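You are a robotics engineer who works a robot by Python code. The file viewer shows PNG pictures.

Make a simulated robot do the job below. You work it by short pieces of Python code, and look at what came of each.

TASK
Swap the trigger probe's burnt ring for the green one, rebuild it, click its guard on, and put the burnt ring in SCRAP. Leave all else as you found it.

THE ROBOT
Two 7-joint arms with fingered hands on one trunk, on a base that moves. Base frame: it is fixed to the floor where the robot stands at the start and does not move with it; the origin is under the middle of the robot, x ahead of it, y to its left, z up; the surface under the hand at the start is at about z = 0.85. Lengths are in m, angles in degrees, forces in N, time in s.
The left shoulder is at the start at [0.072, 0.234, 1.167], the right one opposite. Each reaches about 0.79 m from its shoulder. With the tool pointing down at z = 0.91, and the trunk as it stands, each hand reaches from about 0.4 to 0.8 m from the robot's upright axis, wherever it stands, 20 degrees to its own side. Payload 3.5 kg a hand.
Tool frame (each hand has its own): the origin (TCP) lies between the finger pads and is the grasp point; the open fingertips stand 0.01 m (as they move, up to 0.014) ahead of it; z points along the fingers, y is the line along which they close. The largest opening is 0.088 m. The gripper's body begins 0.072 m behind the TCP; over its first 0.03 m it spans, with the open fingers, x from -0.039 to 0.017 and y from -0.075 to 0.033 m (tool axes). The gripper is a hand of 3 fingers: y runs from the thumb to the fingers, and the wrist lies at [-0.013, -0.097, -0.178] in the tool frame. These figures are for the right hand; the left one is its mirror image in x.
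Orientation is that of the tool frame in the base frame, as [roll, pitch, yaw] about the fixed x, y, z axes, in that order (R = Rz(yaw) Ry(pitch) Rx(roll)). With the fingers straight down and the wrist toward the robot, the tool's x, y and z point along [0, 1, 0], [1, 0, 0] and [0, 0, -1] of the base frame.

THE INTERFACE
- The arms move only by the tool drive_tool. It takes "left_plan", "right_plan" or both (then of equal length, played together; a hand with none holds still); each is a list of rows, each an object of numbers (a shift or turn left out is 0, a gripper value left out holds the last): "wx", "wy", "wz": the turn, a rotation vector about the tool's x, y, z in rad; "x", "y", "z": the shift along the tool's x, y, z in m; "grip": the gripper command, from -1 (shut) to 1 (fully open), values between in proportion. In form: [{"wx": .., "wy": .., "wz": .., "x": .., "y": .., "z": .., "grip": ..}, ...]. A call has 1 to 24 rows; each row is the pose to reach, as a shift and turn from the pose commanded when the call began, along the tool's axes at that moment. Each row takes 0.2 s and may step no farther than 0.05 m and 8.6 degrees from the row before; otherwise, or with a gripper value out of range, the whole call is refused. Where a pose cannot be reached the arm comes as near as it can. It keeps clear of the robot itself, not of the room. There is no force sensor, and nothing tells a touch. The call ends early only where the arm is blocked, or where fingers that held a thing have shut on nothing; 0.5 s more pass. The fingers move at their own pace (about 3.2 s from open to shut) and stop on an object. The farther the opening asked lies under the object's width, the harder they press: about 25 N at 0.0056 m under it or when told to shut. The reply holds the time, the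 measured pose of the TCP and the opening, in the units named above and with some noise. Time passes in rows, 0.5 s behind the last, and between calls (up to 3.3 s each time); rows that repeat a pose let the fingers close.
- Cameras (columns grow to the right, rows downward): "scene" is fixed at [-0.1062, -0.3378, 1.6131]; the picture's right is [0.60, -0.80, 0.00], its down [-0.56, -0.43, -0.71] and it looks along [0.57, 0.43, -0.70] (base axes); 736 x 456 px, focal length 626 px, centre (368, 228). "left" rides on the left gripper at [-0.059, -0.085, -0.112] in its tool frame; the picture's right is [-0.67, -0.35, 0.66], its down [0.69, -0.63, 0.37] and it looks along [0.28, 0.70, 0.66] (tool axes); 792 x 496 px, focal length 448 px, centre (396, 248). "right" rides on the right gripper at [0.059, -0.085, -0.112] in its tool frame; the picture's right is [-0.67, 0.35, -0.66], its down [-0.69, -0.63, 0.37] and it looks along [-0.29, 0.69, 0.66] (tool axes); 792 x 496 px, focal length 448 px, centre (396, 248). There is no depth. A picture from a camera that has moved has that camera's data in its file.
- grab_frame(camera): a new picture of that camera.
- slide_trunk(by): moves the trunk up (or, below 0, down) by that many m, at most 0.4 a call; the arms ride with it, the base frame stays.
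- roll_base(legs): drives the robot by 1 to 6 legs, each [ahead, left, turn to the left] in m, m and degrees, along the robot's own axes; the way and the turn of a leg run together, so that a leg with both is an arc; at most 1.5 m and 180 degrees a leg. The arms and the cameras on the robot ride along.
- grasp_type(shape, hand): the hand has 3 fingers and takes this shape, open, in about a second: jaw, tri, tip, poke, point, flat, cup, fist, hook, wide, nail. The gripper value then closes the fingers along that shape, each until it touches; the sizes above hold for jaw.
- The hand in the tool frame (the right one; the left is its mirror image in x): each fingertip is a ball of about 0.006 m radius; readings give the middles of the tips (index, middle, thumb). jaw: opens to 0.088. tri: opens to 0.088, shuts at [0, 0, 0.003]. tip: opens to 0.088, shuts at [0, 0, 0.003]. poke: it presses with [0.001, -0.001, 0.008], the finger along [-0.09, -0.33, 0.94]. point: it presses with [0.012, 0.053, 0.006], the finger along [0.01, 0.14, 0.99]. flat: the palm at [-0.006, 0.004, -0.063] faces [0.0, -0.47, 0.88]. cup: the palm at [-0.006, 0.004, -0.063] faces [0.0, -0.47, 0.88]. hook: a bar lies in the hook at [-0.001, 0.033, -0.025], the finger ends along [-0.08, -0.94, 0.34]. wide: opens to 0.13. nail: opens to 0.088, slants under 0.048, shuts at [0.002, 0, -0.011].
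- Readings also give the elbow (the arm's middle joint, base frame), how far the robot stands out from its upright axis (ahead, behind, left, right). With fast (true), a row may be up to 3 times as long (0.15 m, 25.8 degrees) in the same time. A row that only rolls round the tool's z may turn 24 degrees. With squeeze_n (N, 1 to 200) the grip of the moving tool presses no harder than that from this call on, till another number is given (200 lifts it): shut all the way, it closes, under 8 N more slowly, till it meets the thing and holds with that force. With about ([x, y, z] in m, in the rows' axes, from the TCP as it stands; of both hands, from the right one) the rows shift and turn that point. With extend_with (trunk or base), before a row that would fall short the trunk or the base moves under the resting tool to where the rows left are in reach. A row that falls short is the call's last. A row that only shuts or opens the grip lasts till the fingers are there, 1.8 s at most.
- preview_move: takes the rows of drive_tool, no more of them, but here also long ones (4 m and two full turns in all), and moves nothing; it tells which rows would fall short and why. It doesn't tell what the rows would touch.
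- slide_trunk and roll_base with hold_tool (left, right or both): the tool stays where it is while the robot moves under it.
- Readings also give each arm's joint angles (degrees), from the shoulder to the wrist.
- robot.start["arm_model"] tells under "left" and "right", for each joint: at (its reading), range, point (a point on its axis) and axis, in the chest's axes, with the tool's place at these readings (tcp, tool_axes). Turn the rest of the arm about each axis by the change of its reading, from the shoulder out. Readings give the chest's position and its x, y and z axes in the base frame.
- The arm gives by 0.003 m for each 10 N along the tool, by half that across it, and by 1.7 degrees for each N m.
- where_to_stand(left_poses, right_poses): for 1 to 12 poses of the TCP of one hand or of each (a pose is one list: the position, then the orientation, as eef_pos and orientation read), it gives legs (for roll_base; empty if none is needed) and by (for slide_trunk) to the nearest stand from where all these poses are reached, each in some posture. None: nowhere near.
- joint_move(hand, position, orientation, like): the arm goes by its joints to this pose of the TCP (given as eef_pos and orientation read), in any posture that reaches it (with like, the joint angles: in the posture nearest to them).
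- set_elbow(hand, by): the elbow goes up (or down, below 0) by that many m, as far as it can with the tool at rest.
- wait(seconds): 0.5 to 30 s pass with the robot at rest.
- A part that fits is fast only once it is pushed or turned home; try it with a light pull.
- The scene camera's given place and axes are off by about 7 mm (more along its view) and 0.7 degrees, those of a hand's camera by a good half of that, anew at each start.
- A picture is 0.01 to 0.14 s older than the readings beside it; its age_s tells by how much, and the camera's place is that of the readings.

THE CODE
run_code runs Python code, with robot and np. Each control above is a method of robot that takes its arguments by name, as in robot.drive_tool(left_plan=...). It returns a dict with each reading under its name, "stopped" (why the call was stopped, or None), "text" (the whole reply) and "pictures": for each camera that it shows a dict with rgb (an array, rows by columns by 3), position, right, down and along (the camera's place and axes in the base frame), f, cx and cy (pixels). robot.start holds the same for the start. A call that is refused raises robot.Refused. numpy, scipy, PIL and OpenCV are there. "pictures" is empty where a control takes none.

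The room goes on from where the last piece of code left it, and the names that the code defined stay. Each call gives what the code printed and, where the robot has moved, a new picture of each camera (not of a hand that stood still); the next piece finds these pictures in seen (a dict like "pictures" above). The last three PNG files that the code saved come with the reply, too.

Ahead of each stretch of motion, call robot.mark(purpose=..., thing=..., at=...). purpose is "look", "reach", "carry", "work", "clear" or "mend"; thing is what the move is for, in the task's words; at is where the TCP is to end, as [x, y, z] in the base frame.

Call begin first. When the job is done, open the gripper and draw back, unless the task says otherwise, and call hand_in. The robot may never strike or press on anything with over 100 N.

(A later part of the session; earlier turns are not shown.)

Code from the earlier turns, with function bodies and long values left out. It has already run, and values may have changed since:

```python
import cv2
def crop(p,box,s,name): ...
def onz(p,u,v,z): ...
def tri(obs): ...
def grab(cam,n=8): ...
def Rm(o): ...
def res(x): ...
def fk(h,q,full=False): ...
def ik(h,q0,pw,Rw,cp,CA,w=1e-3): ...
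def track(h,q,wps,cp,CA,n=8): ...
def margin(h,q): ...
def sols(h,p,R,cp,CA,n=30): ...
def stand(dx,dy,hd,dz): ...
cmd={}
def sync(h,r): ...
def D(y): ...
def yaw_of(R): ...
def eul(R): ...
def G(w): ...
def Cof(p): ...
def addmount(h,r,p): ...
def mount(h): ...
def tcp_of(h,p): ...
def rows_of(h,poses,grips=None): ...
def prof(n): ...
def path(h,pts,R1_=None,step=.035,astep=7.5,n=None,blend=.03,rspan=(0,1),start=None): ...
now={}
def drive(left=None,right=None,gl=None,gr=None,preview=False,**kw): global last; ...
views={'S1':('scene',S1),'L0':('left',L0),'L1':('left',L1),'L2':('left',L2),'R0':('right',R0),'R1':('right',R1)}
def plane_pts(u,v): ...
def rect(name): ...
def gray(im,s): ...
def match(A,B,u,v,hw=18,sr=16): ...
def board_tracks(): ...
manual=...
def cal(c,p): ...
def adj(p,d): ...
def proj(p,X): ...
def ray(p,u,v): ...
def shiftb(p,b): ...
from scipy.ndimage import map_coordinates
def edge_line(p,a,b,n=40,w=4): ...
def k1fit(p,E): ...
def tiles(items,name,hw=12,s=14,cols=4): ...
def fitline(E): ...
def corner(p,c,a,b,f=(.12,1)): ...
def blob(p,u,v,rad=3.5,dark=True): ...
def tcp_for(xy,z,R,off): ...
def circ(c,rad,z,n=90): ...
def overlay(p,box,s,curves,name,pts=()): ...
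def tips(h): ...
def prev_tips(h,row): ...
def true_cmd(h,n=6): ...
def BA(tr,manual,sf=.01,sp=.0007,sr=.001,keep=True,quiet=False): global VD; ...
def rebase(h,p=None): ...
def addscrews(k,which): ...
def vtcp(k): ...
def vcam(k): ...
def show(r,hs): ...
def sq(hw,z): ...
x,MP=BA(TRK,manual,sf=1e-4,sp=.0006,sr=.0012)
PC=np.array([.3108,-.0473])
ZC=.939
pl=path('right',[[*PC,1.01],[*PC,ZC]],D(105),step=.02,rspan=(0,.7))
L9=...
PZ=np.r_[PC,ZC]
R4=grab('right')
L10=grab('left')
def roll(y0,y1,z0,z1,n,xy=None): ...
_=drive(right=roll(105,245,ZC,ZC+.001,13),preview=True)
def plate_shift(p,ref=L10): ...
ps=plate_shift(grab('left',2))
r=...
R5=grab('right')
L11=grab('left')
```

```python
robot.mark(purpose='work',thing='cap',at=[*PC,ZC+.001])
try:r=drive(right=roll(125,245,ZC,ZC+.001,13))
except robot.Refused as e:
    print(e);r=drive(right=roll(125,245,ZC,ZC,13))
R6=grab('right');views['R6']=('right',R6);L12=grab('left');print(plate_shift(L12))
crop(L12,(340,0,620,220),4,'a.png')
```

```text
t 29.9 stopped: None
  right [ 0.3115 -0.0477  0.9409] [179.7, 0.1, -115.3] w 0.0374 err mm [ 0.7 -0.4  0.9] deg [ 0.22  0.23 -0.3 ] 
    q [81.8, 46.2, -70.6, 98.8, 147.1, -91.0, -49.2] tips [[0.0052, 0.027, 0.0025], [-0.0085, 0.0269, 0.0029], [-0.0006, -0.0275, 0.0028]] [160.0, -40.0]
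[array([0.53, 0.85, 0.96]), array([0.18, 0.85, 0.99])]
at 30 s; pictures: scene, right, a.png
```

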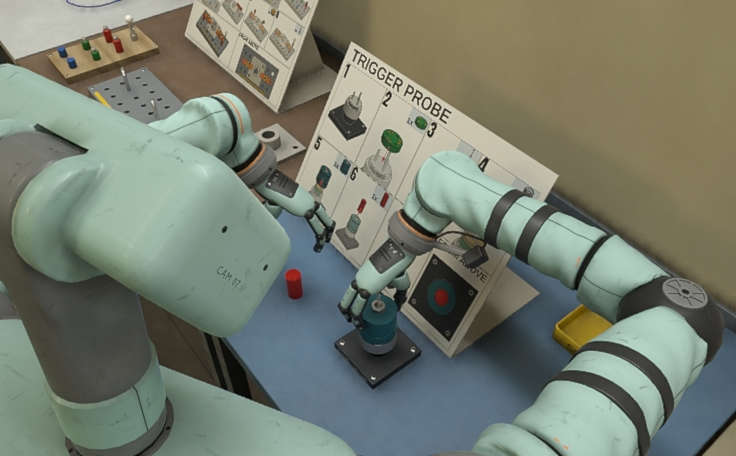

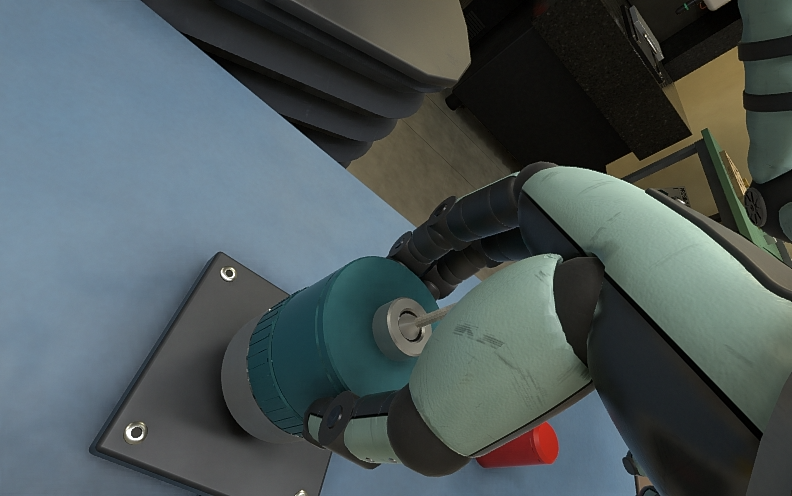

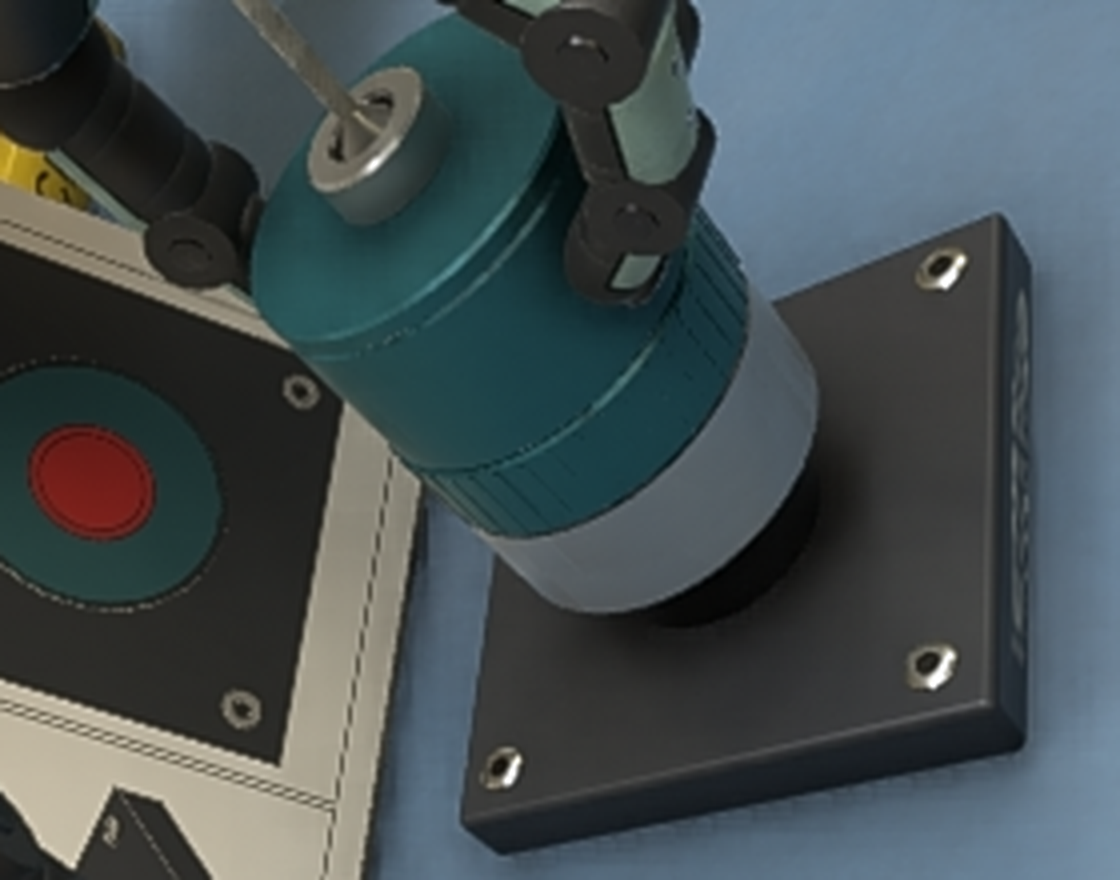

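```python
addscrews('R4',['sC','sD']);addscrews('R3',['sC','sD']);addscrews('R5',['sC']);addscrews('R6',['sA','sB'])
tiles([(views[k][1],*manual[n][k]) for n in('sA','sB','sC','sD') for k in('R3','R4','R5','R6') if k in manual[n]],'a.png',hw=16,s=10)
def rise(p,ref=L10):
    A=gray(ref['rgb'],.8);B=gray(p['rgb'],.8);V=vcam('L8')
    pts=[(572,166),(465,191),(574,66),(400,177),(363,120),(462,205),(594,182),(326,65),(302,146),(258,140),(525,380),(415,98)];a=[];b=[]
    for u,v in pts:
        m=match(A,B,u,v,hw=10 if u not in(363,525) else 20,sr=8)
        if m and m[2]>.93:a.append((u,v));b.append(m[:2])
    M,_=cv2.estimateAffine2D(np.array(a,np.float32),np.array(b,np.float32),method=cv2.LMEDS)
    o=[]
    u,v=432,33;m=match(A,B,u,v,hw=16,sr=16)
    d=proj(V,[*PC,.9585])-proj(V,[*PC,.9575])
    if m:o.append(('boss',round(float((np.array(m[:2])-M@[u,v,1])@d/(d@d)),2),round(float(m[2]),2)))
    # lower edge of the teal cap
    def low(q,M):
        zz=np.arange(.895,.925,.0001);az=np.radians(np.arange(80,135,3))
        X=np.stack([PC[0]+.0255*np.cos(az)[None]+0*zz[:,None],PC[1]+.0255*np.sin(az)[None]+0*zz[:,None],zz[:,None]+0*az[None]],-1)
        uv=proj(V,X);uv=uv@M[:,:2].T+M[:,2]-.5;im=q['rgb'].astype(float)
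        c=[map_coordinates(im[...,k],[uv[...,1],uv[...,0]],order=1).mean(1) for k in range(3)];t=c[0]/c[1]
        th=(t[-30:].mean()+t[:30].mean())/2;return zz[np.where(t>th)[0].max()]
    o.append(('edge',round((low(p,M)-low(ref,np.eye(2,3)))*1e3,2),low(ref,np.eye(2,3))))
    return o
print(rise(L9),rise(L11),rise(L12))
```

```text
R4 sC [158.2696 329.9173] [153.1645 332.8304]
R4 sD [305.2929 281.4719] [301.0826 283.8995]
R3 sC [161.9914 330.0649] [158.405  329.2935]
R3 sD [307.6142 281.6426] [305.0683 281.8922]
R5 sC [182.0115 296.4106] [176.4761 298.135 ]
R6 sA [143.8586 435.2216] [137.8874 431.4873]
R6 sB [234.5402 277.2058] [229.3751 273.3223]
[('boss', -0.04, 0.99), ('edge', np.float64(0.1), np.float64(0.9023999999999992))] [('boss', -0.26, 0.96), ('edge', np.float64(-0.2), np.float64(0.9023999999999992))] [('boss', 0.05, 0.8), ('edge', np.float64(-0.2), np.float64(0.9023999999999992))]
at 30 s; pictures: a.png
```

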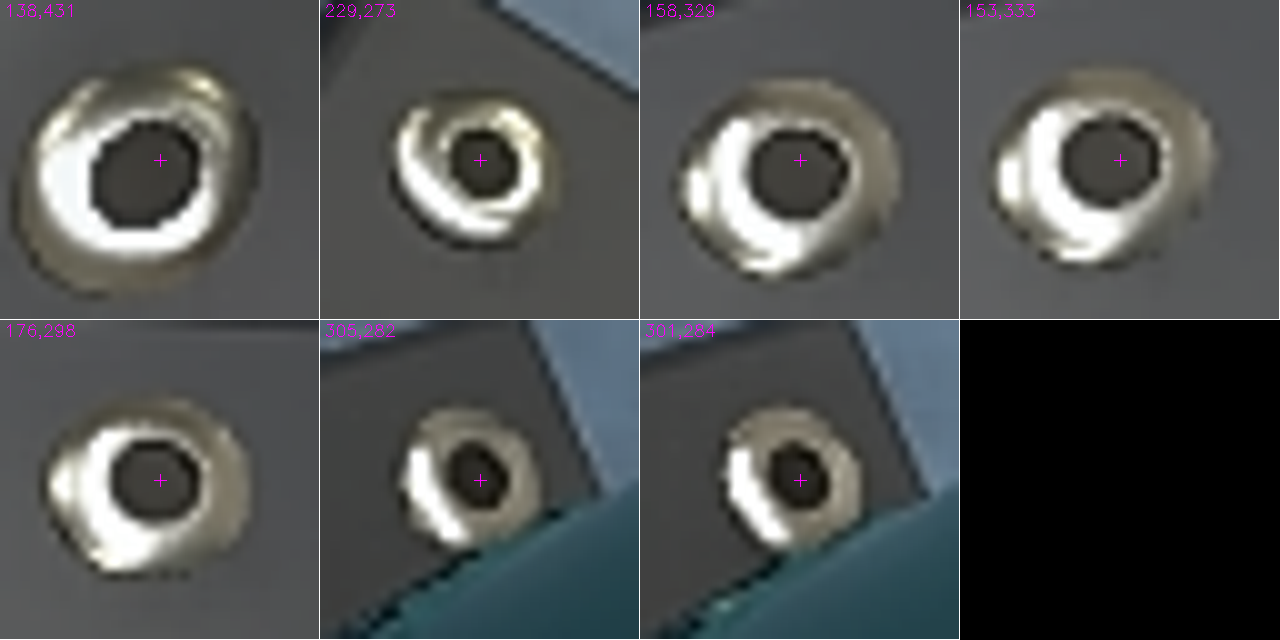

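```python
robot.mark(purpose='work',thing='cap',at=[*PC,ZC+.005])
r=drive(right=[(np.r_[PC,ZC+z],D(y)) for z,y in[(.0015,251),(.0025,258),(.004,263),(.005,265)]])
R7=grab('right');views['R7']=('right',R7);L13=grab('left');print(rise(L13))
crop(L13,(340,0,620,220),4,'a.png')
```

```text
t 30.9 stopped: None
  right [ 0.3109 -0.0479  0.9402] [179.8, 0.3, -95.1] w 0.0373 err mm [ 0.1 -0.6 -3.8] deg [ 0.32  0.17 -0.1 ] 
    q [84.8, 40.4, -72.3, 92.6, 155.9, -106.6, -58.8] tips [[0.0052, 0.0281, 0.0033], [-0.0085, 0.0269, 0.0029], [0.0011, -0.0274, 0.0023]] [180.0, -20.0]
[('boss', 0.35, 0.93), ('edge', np.float64(0.3), np.float64(0.9023999999999992))]
at 31 s; pictures: scene, right, a.png
```

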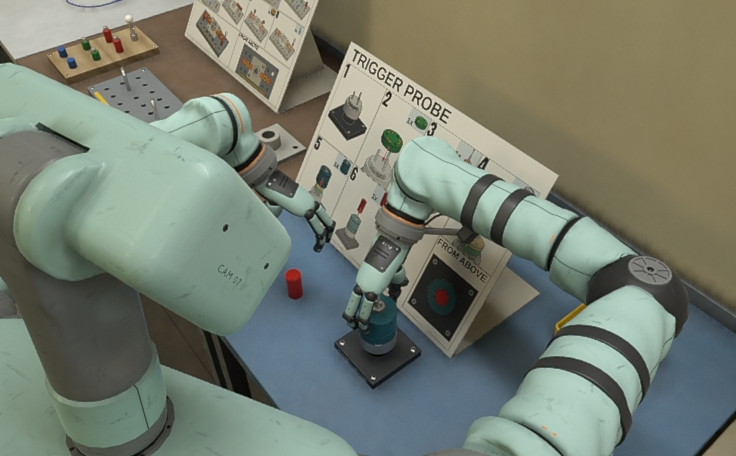

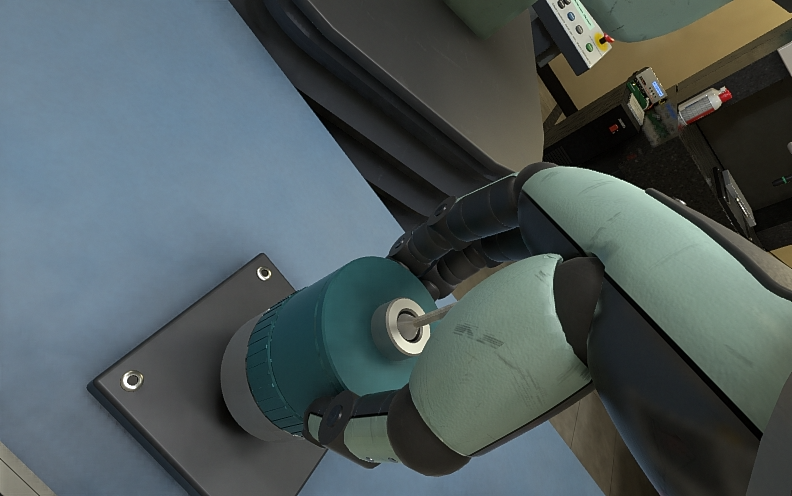

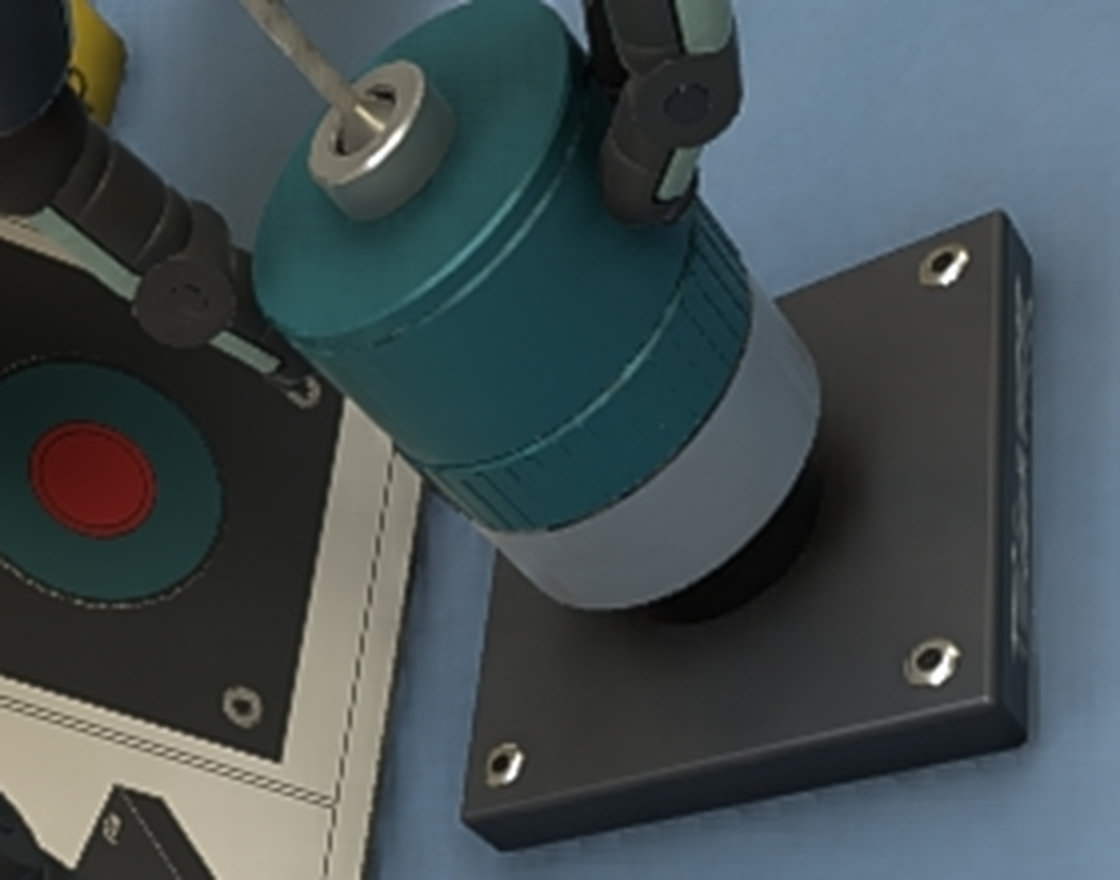

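```python
def unscrew_stroke(y0=100,y1=265):
    yc=yaw_of(cmd['right'][1])%360
    pl=[(PZ,D(yc))]*2;g=[G(.064)]*2
    b=roll(yc,y0,ZC,ZC,10);pl+=b;g+=[G(.064)]*len(b)
    pl+=[(PZ,D(y0))];g+=[-1]
    r=drive(right=pl,gr=g)
    if r['stopped']:return r
    f=roll(y0,y1,ZC,ZC+.001,14)
    f=[(p+[0,0,dz],R) for (p,R),dz in zip(f,[0]*10+[.0007,.0015,.0023,.003])]
    return drive(right=f)
robot.mark(purpose='work',thing='cap',at=[*PC,ZC+.004])
r=unscrew_stroke()
L14=grab('left');print(rise(L14));crop(L14,(340,0,620,220),4,'a.png')
```

```text
t 35.3 stopped: None
  right [ 0.3099 -0.0461  0.9384] [179.8, 0.1, 100.1] w 0.0398 err mm [-0.9  1.2 -0.6] deg [-0.06 -0.21  0.1 ] 
    q [96.4, 43.1, -88.2, 132.8, 88.4, -113.3, 155.5] tips [[0.0053, 0.0274, 0.0023], [-0.0099, 0.0265, 0.0039], [0.0006, -0.0282, 0.0036]] [10.0, -190.0]
t 38.4 stopped: None
  right [ 0.3104 -0.0481  0.94  ] [179.9, 0.2, -95.0] w 0.0377 err mm [-0.4 -0.8 -3. ] deg [0.21 0.08 0.  ] 
    q [85.5, 40.9, -73.2, 92.9, 156.1, -105.8, -59.7] tips [[0.0053, 0.0274, 0.0023], [-0.0094, 0.0266, 0.0035], [0.0008, -0.0297, 0.0023]] [180.0, -20.0]
[('boss', 0.69, 0.93), ('edge', np.float64(0.4), np.float64(0.9023999999999992))]
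at 38 s; pictures: scene, a.png
```

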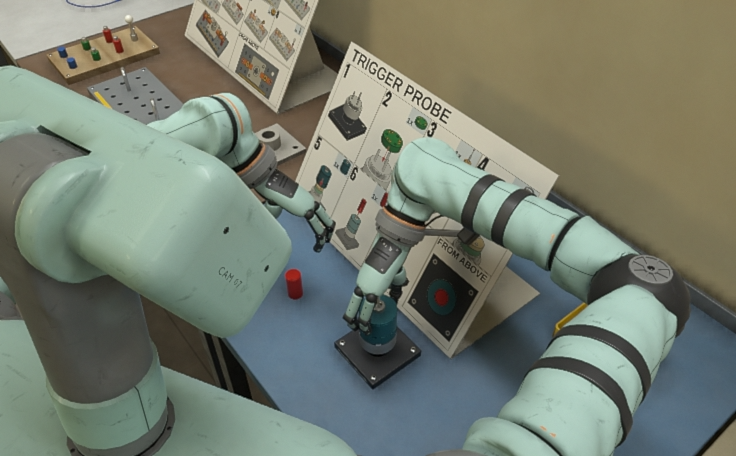

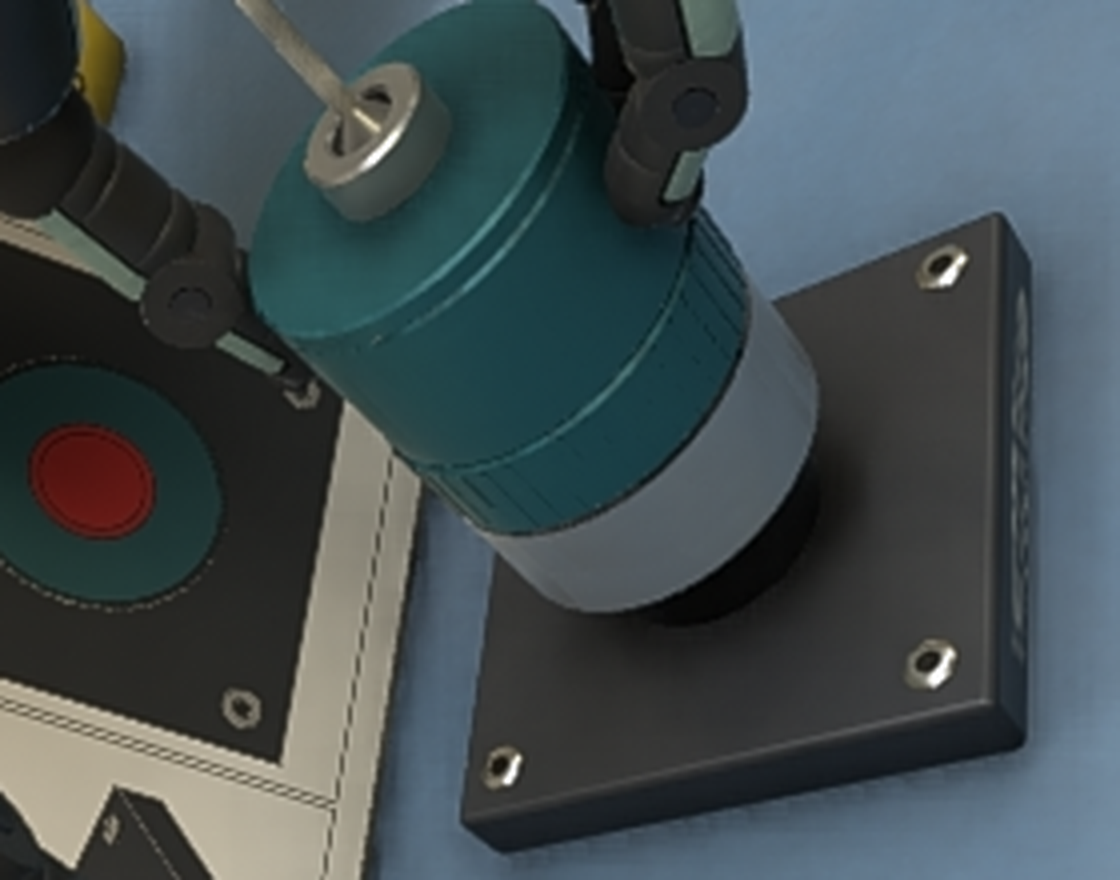

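```python
robot.mark(purpose='work',thing='cap',at=[*PC,ZC+.004])
r=unscrew_stroke()
L15=grab('left');print(rise(L15));crop(L15,(340,0,620,220),4,'a.png')
```

```text
t 42.9 stopped: None
  right [ 0.3098 -0.0454  0.9401] [179.8, 0.2, 100.2] w 0.0383 err mm [-1.   1.9  1.1] deg [-0.16 -0.23  0.2 ] 
    q [97.4, 43.1, -88.9, 132.7, 88.3, -112.1, 155.2] tips [[0.0062, 0.0277, 0.0042], [-0.0101, 0.0284, 0.0032], [0.0018, -0.0292, 0.0032]] [10.0, -190.0]
t 46.2 stopped: None
  right [ 0.3106 -0.0488  0.9402] [-179.9, 0.0, -95.0] w 0.0372 err mm [-0.2 -1.5 -2.8] deg [-0.01 -0.1   0.  ] 
    q [86.3, 40.9, -74.2, 92.7, 156.4, -105.3, -60.0] tips [[0.0054, 0.0272, 0.0031], [-0.0084, 0.0284, 0.0038], [0.0018, -0.0292, 0.0032]] [180.0, -20.0]
[('boss', 1.7, 0.9), ('edge', np.float64(1.1), np.float64(0.9023999999999992))]
at 46 s; pictures: scene, a.png
```

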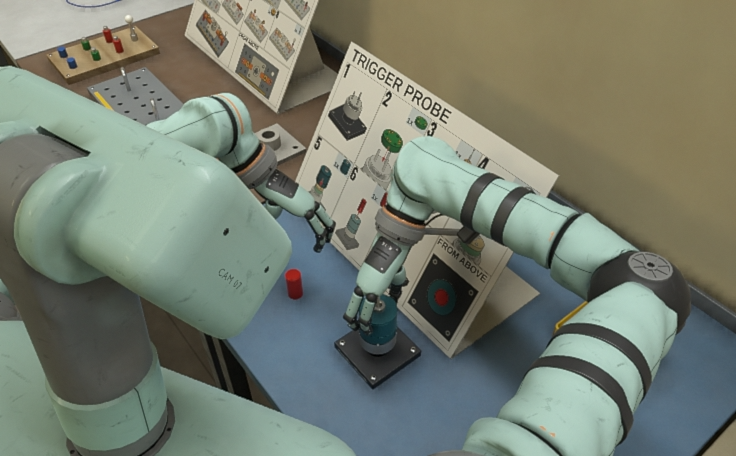

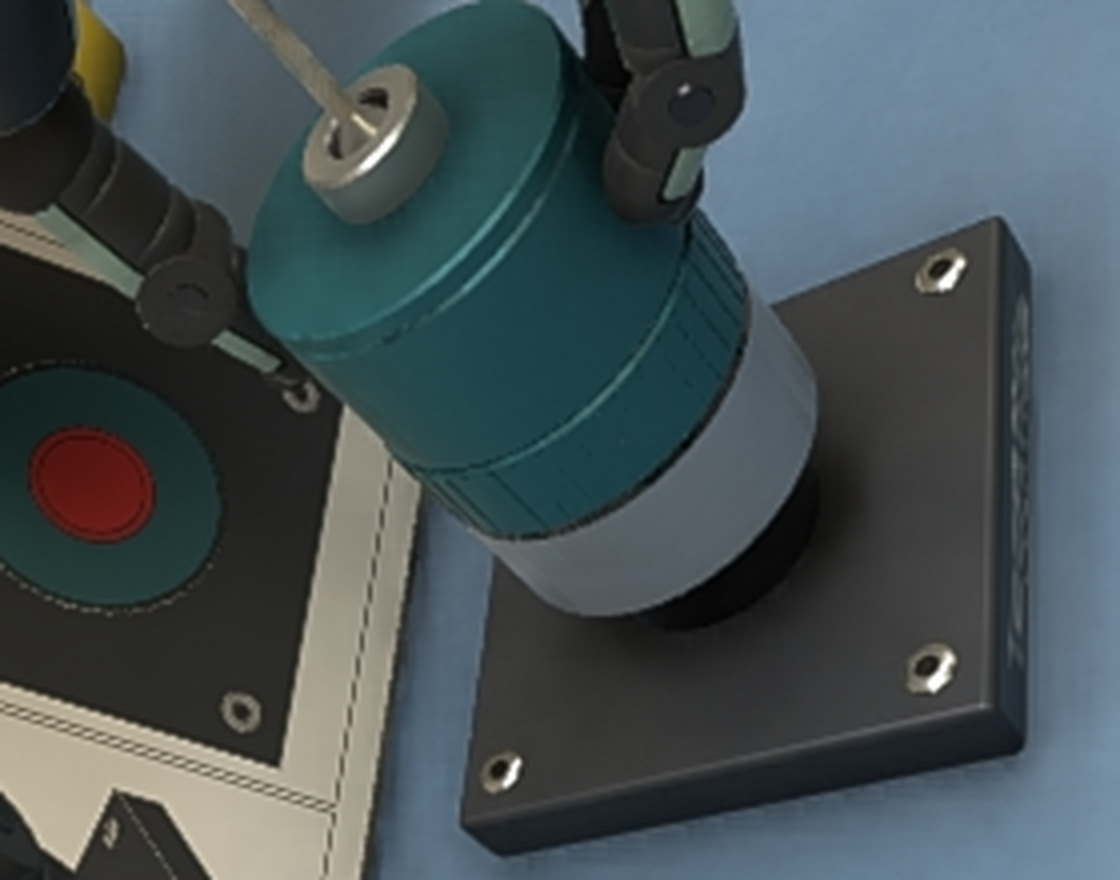

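```python
robot.mark(purpose='work',thing='cap',at=[*PC,ZC+.004])
r=unscrew_stroke()
L16=grab('left');print(rise(L16));crop(L16,(340,0,620,220),4,'a.png')
```

```text
t 50.9 stopped: None
  right [ 0.3108 -0.046   0.9388] [180.0, 0.1, 99.8] w 0.0386 err mm [ 0.   1.3 -0.2] deg [-0.1  -0.02 -0.2 ] 
    q [99.3, 43.1, -90.7, 132.6, 88.1, -110.4, 155.7] tips [[0.0054, 0.0272, 0.0031], [-0.0091, 0.0272, 0.0031], [-0.0004, -0.0291, 0.0034]] [10.0, -180.0]
t 54.1 stopped: None
  right [ 0.3096 -0.0479  0.9398] [179.9, 0.2, -95.3] w 0.0369 err mm [-1.2 -0.6 -3.2] deg [ 0.21  0.08 -0.3 ] 
    q [86.9, 41.2, -75.3, 92.8, 156.7, -103.9, -61.1] tips [[0.0054, 0.0272, 0.0031], [-0.0107, 0.0259, 0.0034], [0.0012, -0.028, 0.0031]] [180.0, -20.0]
[('boss', 1.63, 0.88), ('edge', np.float64(1.8), np.float64(0.9023999999999992))]
at 54 s; pictures: scene, a.png
```

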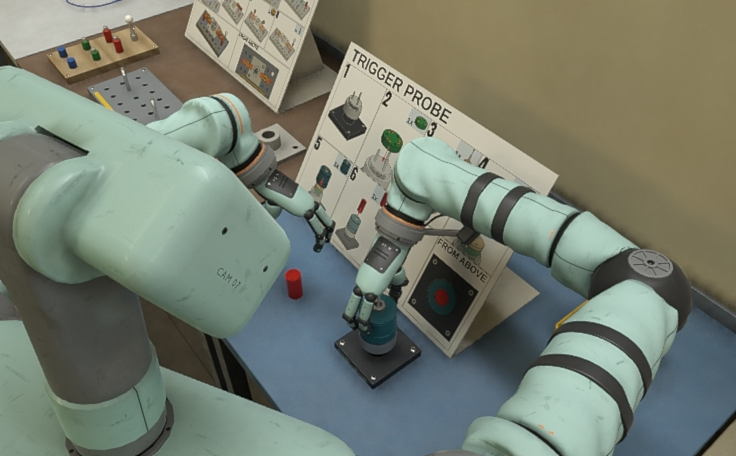

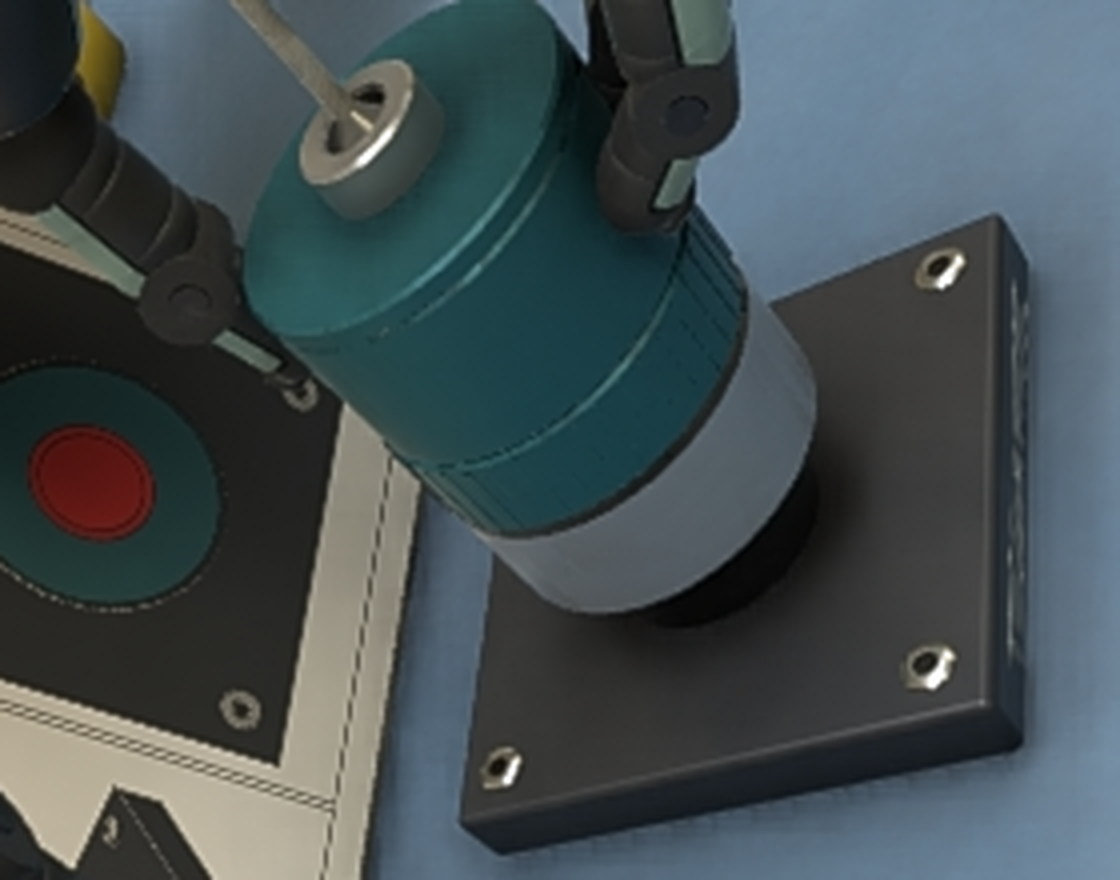

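```python
robot.mark(purpose='work',thing='cap',at=[*PC,ZC+.004])
r=unscrew_stroke()
L17=grab('left');print(rise(L17));crop(L17,(340,0,620,220),4,'a.png')
```

```text
t 58.5 stopped: None
  right [ 0.3105 -0.0473  0.9394] [179.8, 0.1, 99.7] w 0.0393 err mm [-0.3  0.   0.4] deg [-0.06 -0.21 -0.3 ] 
    q [99.6, 42.9, -91.5, 132.6, 87.5, -109.7, 156.0] tips [[0.0054, 0.0272, 0.0031], [-0.01, 0.0277, 0.0027], [0.0012, -0.028, 0.0031]] [10.0, -190.0]
t 61.8 stopped: None
  right [ 0.31   -0.0488  0.9409] [180.0, -0.1, -94.9] w 0.0375 err mm [-0.8 -1.5 -2.1] deg [-0.1   0.01  0.1 ] 
    q [88.2, 41.3, -77.0, 92.5, 157.3, -103.1, -62.5] tips [[0.0049, 0.027, 0.0029], [-0.0092, 0.0269, 0.0042], [0.0012, -0.028, 0.0031]] [180.0, -20.0]
[('boss', 2.43, 0.88), ('edge', np.float64(2.6), np.float64(0.9023999999999992))]
at 62 s; pictures: scene, a.png
```

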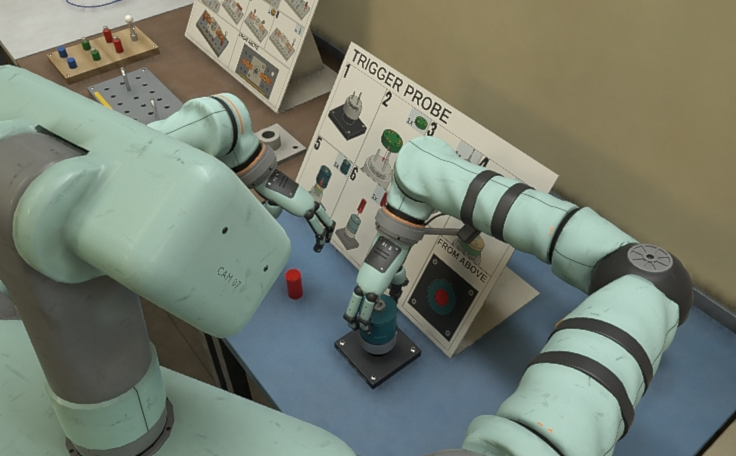

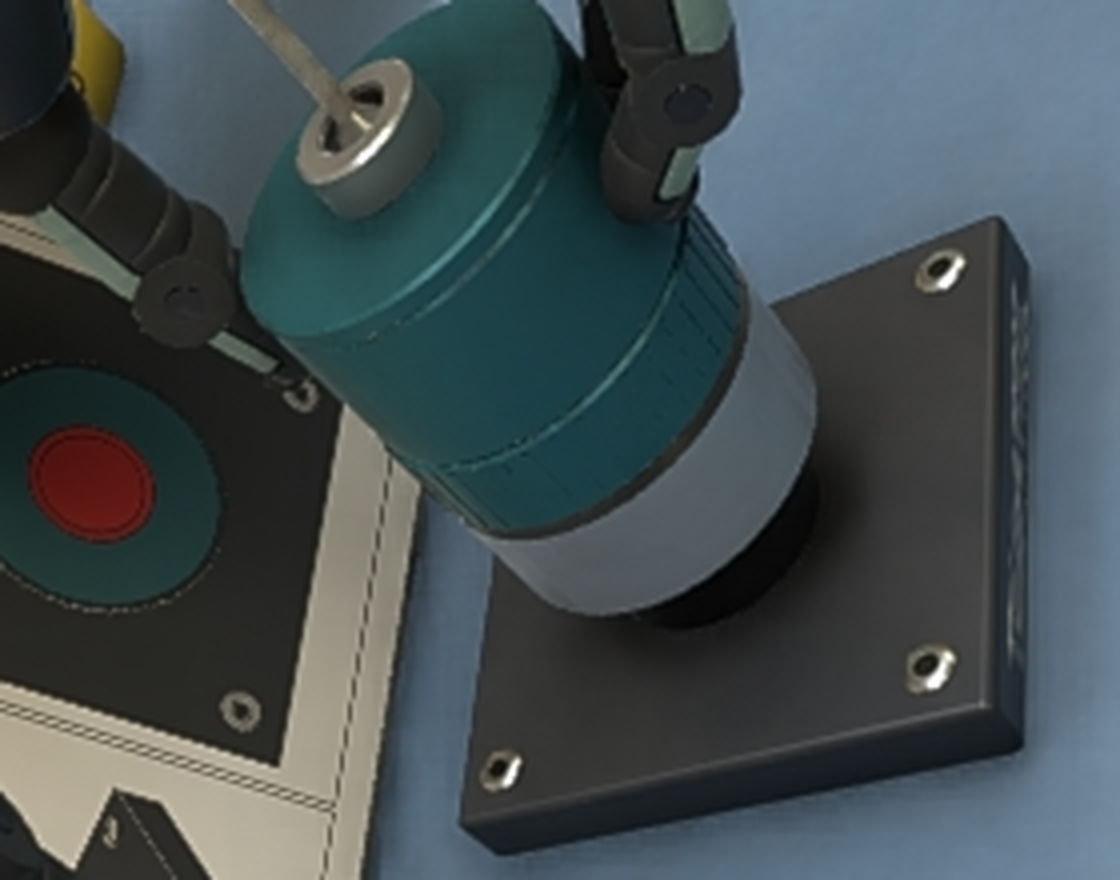

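```python
ZC=.940;PZ=np.r_[PC,ZC]
robot.mark(purpose='work',thing='cap',at=[*PC,ZC+.004])
r=unscrew_stroke()
L18=grab('left');print(rise(L18));crop(L18,(340,0,620,220),4,'a.png')
```

```text
t 66.3 stopped: None
  right [ 0.3109 -0.0468  0.9407] [179.9, -0.1, 99.8] w 0.0401 err mm [0.1 0.5 0.7] deg [ 0.12 -0.08 -0.2 ] 
    q [102.5, 43.2, -93.6, 133.0, 87.3, -106.8, 156.0] tips [[0.0057, 0.0278, 0.0033], [-0.0103, 0.0281, 0.0036], [0.0002, -0.0275, 0.0028]] [10.0, -180.0]
t 69.4 stopped: None
  right [ 0.3098 -0.0476  0.9413] [179.7, 0.2, -95.4] w 0.0378 err mm [-1.  -0.3 -2.7] deg [ 0.23  0.28 -0.4 ] 
    q [89.8, 41.8, -79.0, 92.7, 158.0, -100.9, -64.1] tips [[0.0067, 0.0272, 0.0025], [-0.0094, 0.0267, 0.0024], [0.002, -0.028, 0.0032]] [180.0, -20.0]
[('boss', 2.85, 0.85), ('edge', np.float64(3.1), np.float64(0.9023999999999992))]
at 69 s; pictures: scene, a.png
```

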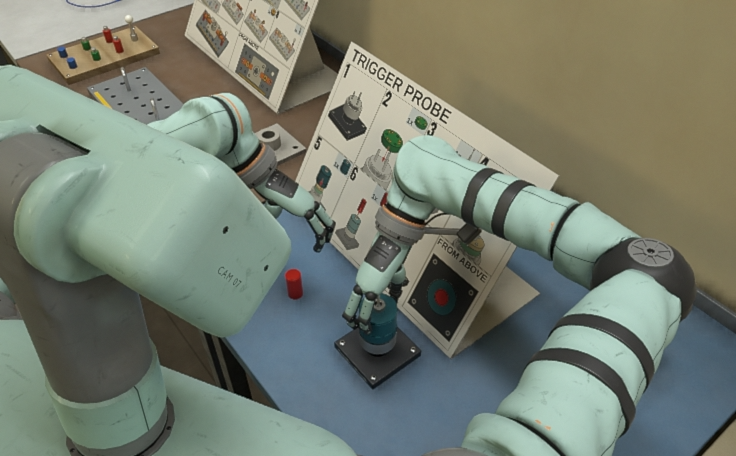

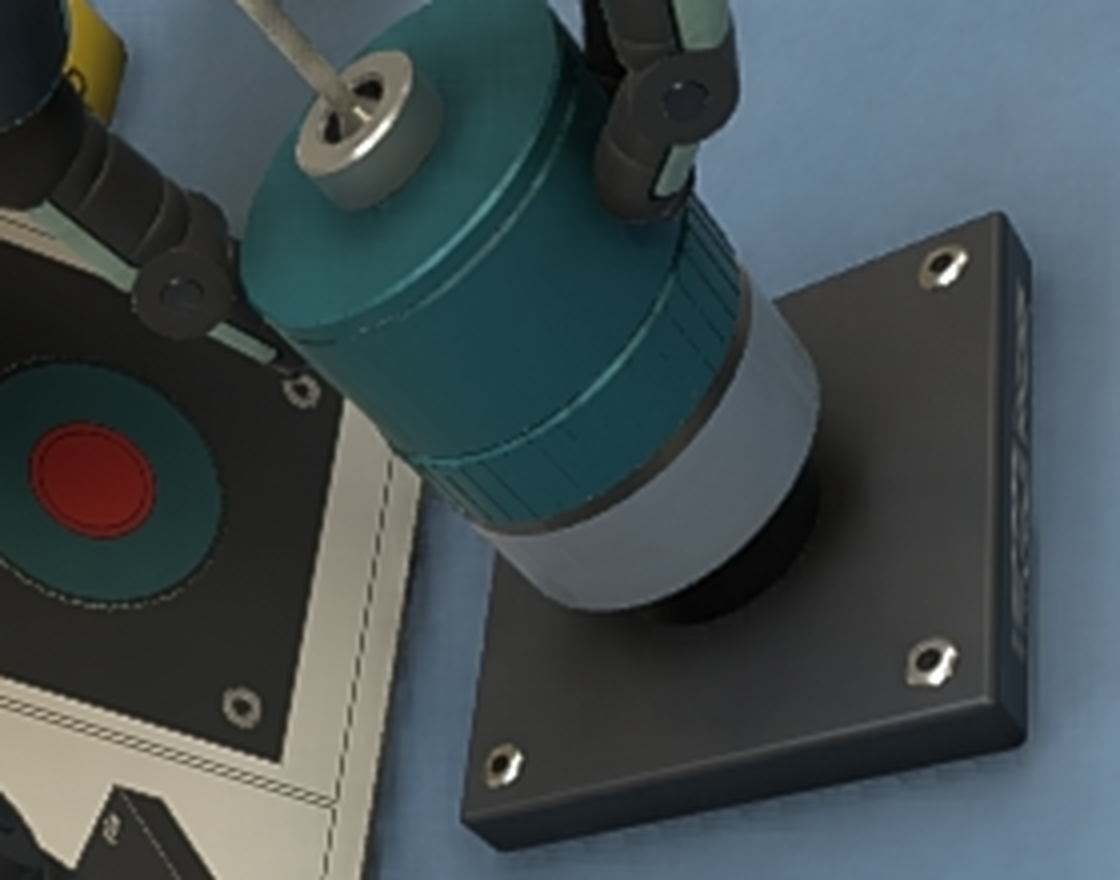

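```python
prev=3.1;NST=6
for i in range(3):
    ZC+=.0004;PZ=np.r_[PC,ZC]
    robot.mark(purpose='work',thing='cap',at=[*PC,ZC+.004])
    r=unscrew_stroke(100,262);NST+=1
    L19=grab('left');ri=rise(L19);print(NST,ri)
    e=ri[-1][1];ez=(now['right'][0]-cmd['right'][0])[2]
    if r['stopped'] or e-prev>1.5 or ez>-.0015:break
    prev=e
crop(L19,(340,0,620,220),4,'a.png')
```

```text
t 74.1 stopped: None
  right [ 0.3107 -0.0457  0.9416] [-180.0, -0.1, 100.0] w 0.0386 err mm [-0.1  1.6  1.2] deg [0.1  0.02 0.  ] 
    q [103.7, 43.1, -94.9, 132.7, 86.7, -104.9, 155.5] tips [[0.0067, 0.0272, 0.0025], [-0.0094, 0.0265, 0.003], [0.0004, -0.0285, 0.003]] [10.0, -180.0]
t 77.4 stopped: None
  right [ 0.3095 -0.0471  0.9431] [179.9, 0.2, -98.4] w 0.0369 err mm [-1.3  0.2 -1.3] deg [ 0.21  0.07 -0.4 ] 
    q [89.9, 42.8, -79.0, 93.7, 157.2, -98.6, -62.7] tips [[0.0066, 0.0268, 0.0038], [-0.0089, 0.026, 0.0045], [0.0004, -0.0285, 0.003]] [80.0, -20.0]
7 [('boss', 3.91, 0.81), ('edge', np.float64(4.9), np.float64(0.9023999999999992))]
at 77 s; pictures: scene, right, a.png
```

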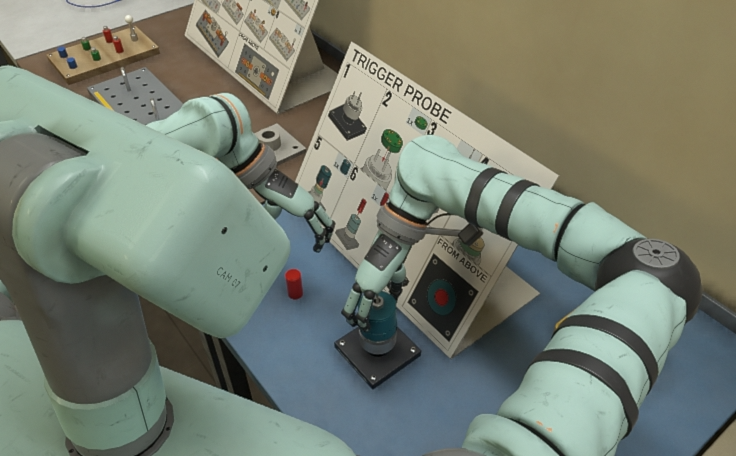

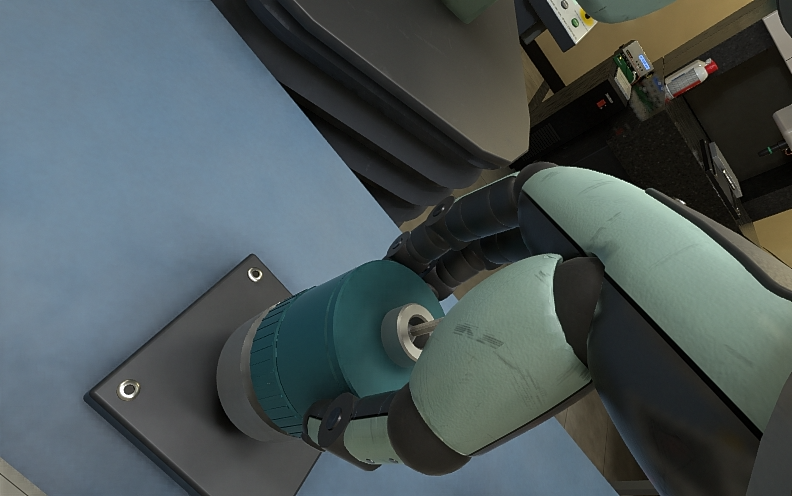

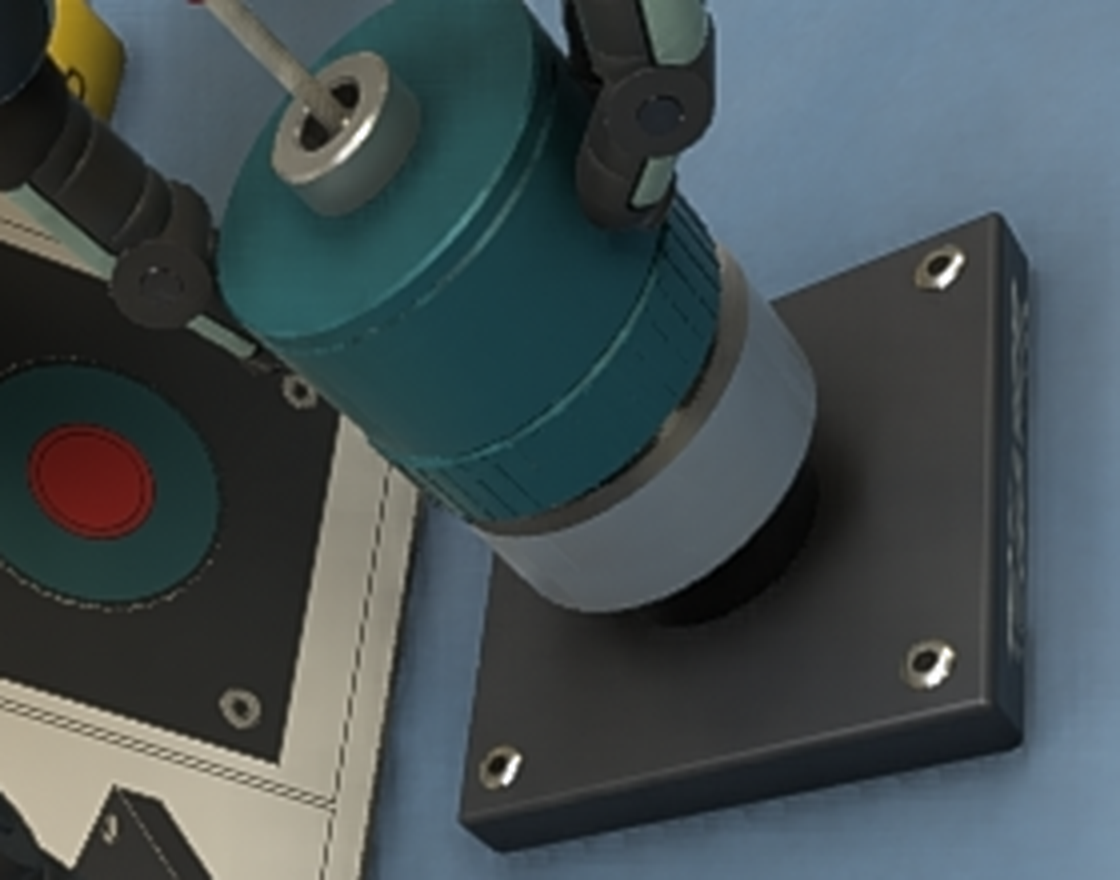

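```python
R8=grab('right');S8=grab('scene')
def flat(q,c,z,hw,px):
    n=int(round(hw/px));a=np.arange(-n,n+1)*px
    X=np.stack([c[0]+a[None]+0*a[:,None],c[1]-a[:,None]+0*a[None],np.full((2*n+1,)*2,z)],-1)
    uv=proj(q,X).astype(np.float32)-.5
    return cv2.remap(q['rgb'],uv[...,0],uv[...,1],cv2.INTER_CUBIC),X
def find_screw(q,X0,sr=.0035):
    uv=proj(q,X0)
    if not(8<uv[0]<q['rgb'].shape[1]-8 and 8<uv[1]<q['rgb'].shape[0]-8):return None,0
    px=.0001;im,X=flat(q,X0,X0[2],sr+.004,px);g=np.log(cv2.GaussianBlur(im.astype(np.float32).mean(-1),(0,0),1.5).clip(0,125)+5)
    n=int(sr/px);c=g.shape[0]//2;yy,xx=np.mgrid[c-n:c+n+1,c-n:c+n+1];sc=[]
    for a in np.linspace(0,2*np.pi,20,endpoint=False):
        f=lambda r_:map_coordinates(g,[yy+r_/px*np.sin(a),xx+r_/px*np.cos(a)],order=1)
        sc.append(np.clip(f(.0021)-f(.0013),-.3,.6))
    sc=cv2.GaussianBlur(np.mean(sc,0),(0,0),2);j,i=np.unravel_index(sc.argmax(),sc.shape)
    return proj(q,X[yy[j,i],xx[j,i]]),sc[j,i]
def addscrews(k,which=('sA','sB','sC','sD'),verbose=False):
    c,p=views[k];q=cal(c,p)
    for n in which:
        uv,sc=find_screw(q,MP[n])
        if verbose:print(k,n,uv,round(float(sc),2),manual[n].get(k))
        if sc>.25:manual[n][k]=uv
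        else:manual[n].pop(k,None)
views['R8']=('right',R8);views['L19']=('left',L19)
for k in views:
    if k!='S1':addscrews(k,verbose=k in('R8','L19','L2','R2','R7'))
TRK=board_tracks();x,MP=BA(TRK,manual,sf=1e-4,sp=.0006,sr=.0012);print(MP['ball'],MP['boss'],(MP['sA']+MP['sC']+MP['sB']+MP['sD'])/4)
z=.0049
overlay(vcam('R8'),(200,240,480,460),5,[circ(PC,.009,.9575+z),circ(PC,.0045,.9575+z),circ(PC,.0245,.950+z),circ(PC,.0255,.9024+z)],'a.png')
overlay(vcam('L19'),(370,0,570,170),7,[circ(PC,.009,.9575+z),circ(PC,.0045,.9575+z),circ(PC,.0245,.950+z),circ(PC,.0255,.9024+z)],'b.png')
```

```text
L2 sA [559.3226 327.3592] 0.56 [559.1891 327.3224]
L2 sB [680.804  371.9278] 0.36 [680.8483 371.8754]
L2 sC None 0.0 None
L2 sD [517.0855 432.5456] 0.09 None
R2 sA [212.3142 420.8513] 0.58 [212.0953 421.5064]
R2 sB [ 70.237  452.5971] 0.46 [ 71.1648 451.9977]
R2 sC [ 68.5092 315.2122] 0.45 [ 68.8613 315.2038]
R2 sD [200.6338 310.0629] 0.07 None
R7 sA [133.198  380.0881] 0.54 None
R7 sB [264.9242 272.9542] 0.57 None
R7 sC [358.7484 390.438 ] 0.02 None
R7 sD None 0.0 None
R8 sA [130.276  389.8179] 0.42 None
R8 sB [256.793  274.2712] 0.36 None
R8 sC [355.7699 383.2709] 0.01 None
R8 sD None 0.0 None
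L19 sA [476.3141 101.9244] 0.15 None
L19 sB [574.6504  66.2891] 0.59 None
L19 sC [571.3056 165.2432] 0.58 None
L19 sD [464.4889 191.3393] 0.6 None
scene [ 0.0047 -0.0011 -0.0022 -0.0094  0.0039  0.0029  0.      0.    ] +- [0.0011 0.0018 0.0019 0.001  0.0013 0.0012 0.0001 0.0001]
left [ 0.0019 -0.0001 -0.0025  0.0043  0.0041 -0.0094 -0.     -0.    ] +- [0.0016 0.0009 0.0016 0.0013 0.0011 0.0011 0.0001 0.0001]
right [ 0.0015 -0.0012  0.0048  0.0071  0.001   0.0021 -0.     -0.    ] +- [0.0016 0.0009 0.0016 0.0015 0.0012 0.0012 0.0001 0.0001]
S1 119 0.09 [ 0. -0.  0.] [-0.  0.  0.]
L0 50 0.05 [ 0.6  0.3 -0.2] [-0.02 -0.03 -0.11]
L1 55 0.06 [-1.1 -0.1  0.7] [-0.   -0.01  0.02]
L2 11 0.12 [-0.7 -0.1  0.5] [0.04 0.03 0.05]
R0 6 0.1 [-0.3  0.4 -0.7] [ 0.01 -0.06 -0.02]
R1 13 0.06 [-0.7  0.7  0.4] [-0.   -0.03  0.08]
L3 14 1.38 [-0.2 -1.3  0.1] [ 0.07  0.01 -0.11]
L4 12 0.06 [0.5 0.1 0.1] [-0.01 -0.02 -0.04]
L5 16 0.12 [-0.5 -0.1  0.4] [-0.01  0.05  0.04]
L6 2 0.02 [-0.1  0.2 -0.5] [-0.02  0.02  0.02]
L7 2 0.04 [-0.4  0.2 -0.3] [-0.    0.01  0.02]
L8 12 0.07 [ 0.6 -0.4 -0.3] [-0.01 -0.03  0.04]
R2 56 0.05 [-0.3 -0.5  0.2] [ 0.09 -0.02  0.03]
R3 17 0.09 [ 0.  -0.5 -0.1] [ 0.01  0.02 -0.03]
R4 18 0.7 [1.  0.1 1.2] [-0.06 -0.05 -0.09]
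R5 25 1.09 [ 0.7  0.4 -0.6] [-0.01  0.16  0.02]
R6 2 0.1 [ 0.2  0.1 -0.6] [-0.05  0.01  0.02]
R7 2 0.07 [ 0.1 -0.8  0.6] [ 0.02 -0.    0.03]
R8 2 0.1 [-0.1  0.9 -0.1] [ 0.01  0.01 -0.05]
L19 11 0.05 [ 0.5  0.1 -0.2] [-0.03 -0.03  0.04]
chi2 3448.986875104259
sA [ 0.3367 -0.0923  0.8624] [0.0002 0.0002 0.0024]
sB [ 0.2669 -0.0739  0.8625] [0.0003 0.0002 0.0024]
h0 [ 0.6365 -0.1665  0.8602] [0.0014 0.0007 0.0029]
h1 [ 0.6537 -0.1796  0.8602] [0.0015 0.0007 0.0029]
h2 [ 0.6339 -0.1879  0.8602] [0.0014 0.0007 0.0029]
foot [ 0.5463 -0.1888  0.8521] [0.0009 0.0005 0.0027]
BR [ 0.3606 -0.1397  0.8528] [0.0004 0.0003 0.0024]
BL [0.467  0.2664 0.8528] [0.0007 0.0007 0.0024]
TL [0.6142 0.2301 1.1121] [0.0011 0.0008 0.0024]
sC [ 0.2852 -0.0044  0.8624] [0.0002 0.0002 0.0024]
ball [ 0.3103 -0.048   0.9864] [0.0004 0.0002 0.0024]
boss [ 0.3103 -0.0481  0.9567] [0.0004 0.0002 0.0024]
sD [ 0.3551 -0.0229  0.8623] [0.0003 0.0003 0.0024]
[ 0.3103 -0.048   0.9864] [ 0.3103 -0.0481  0.9567] [ 0.311  -0.0484  0.8624]
at 77 s; pictures: a.png, b.png
```

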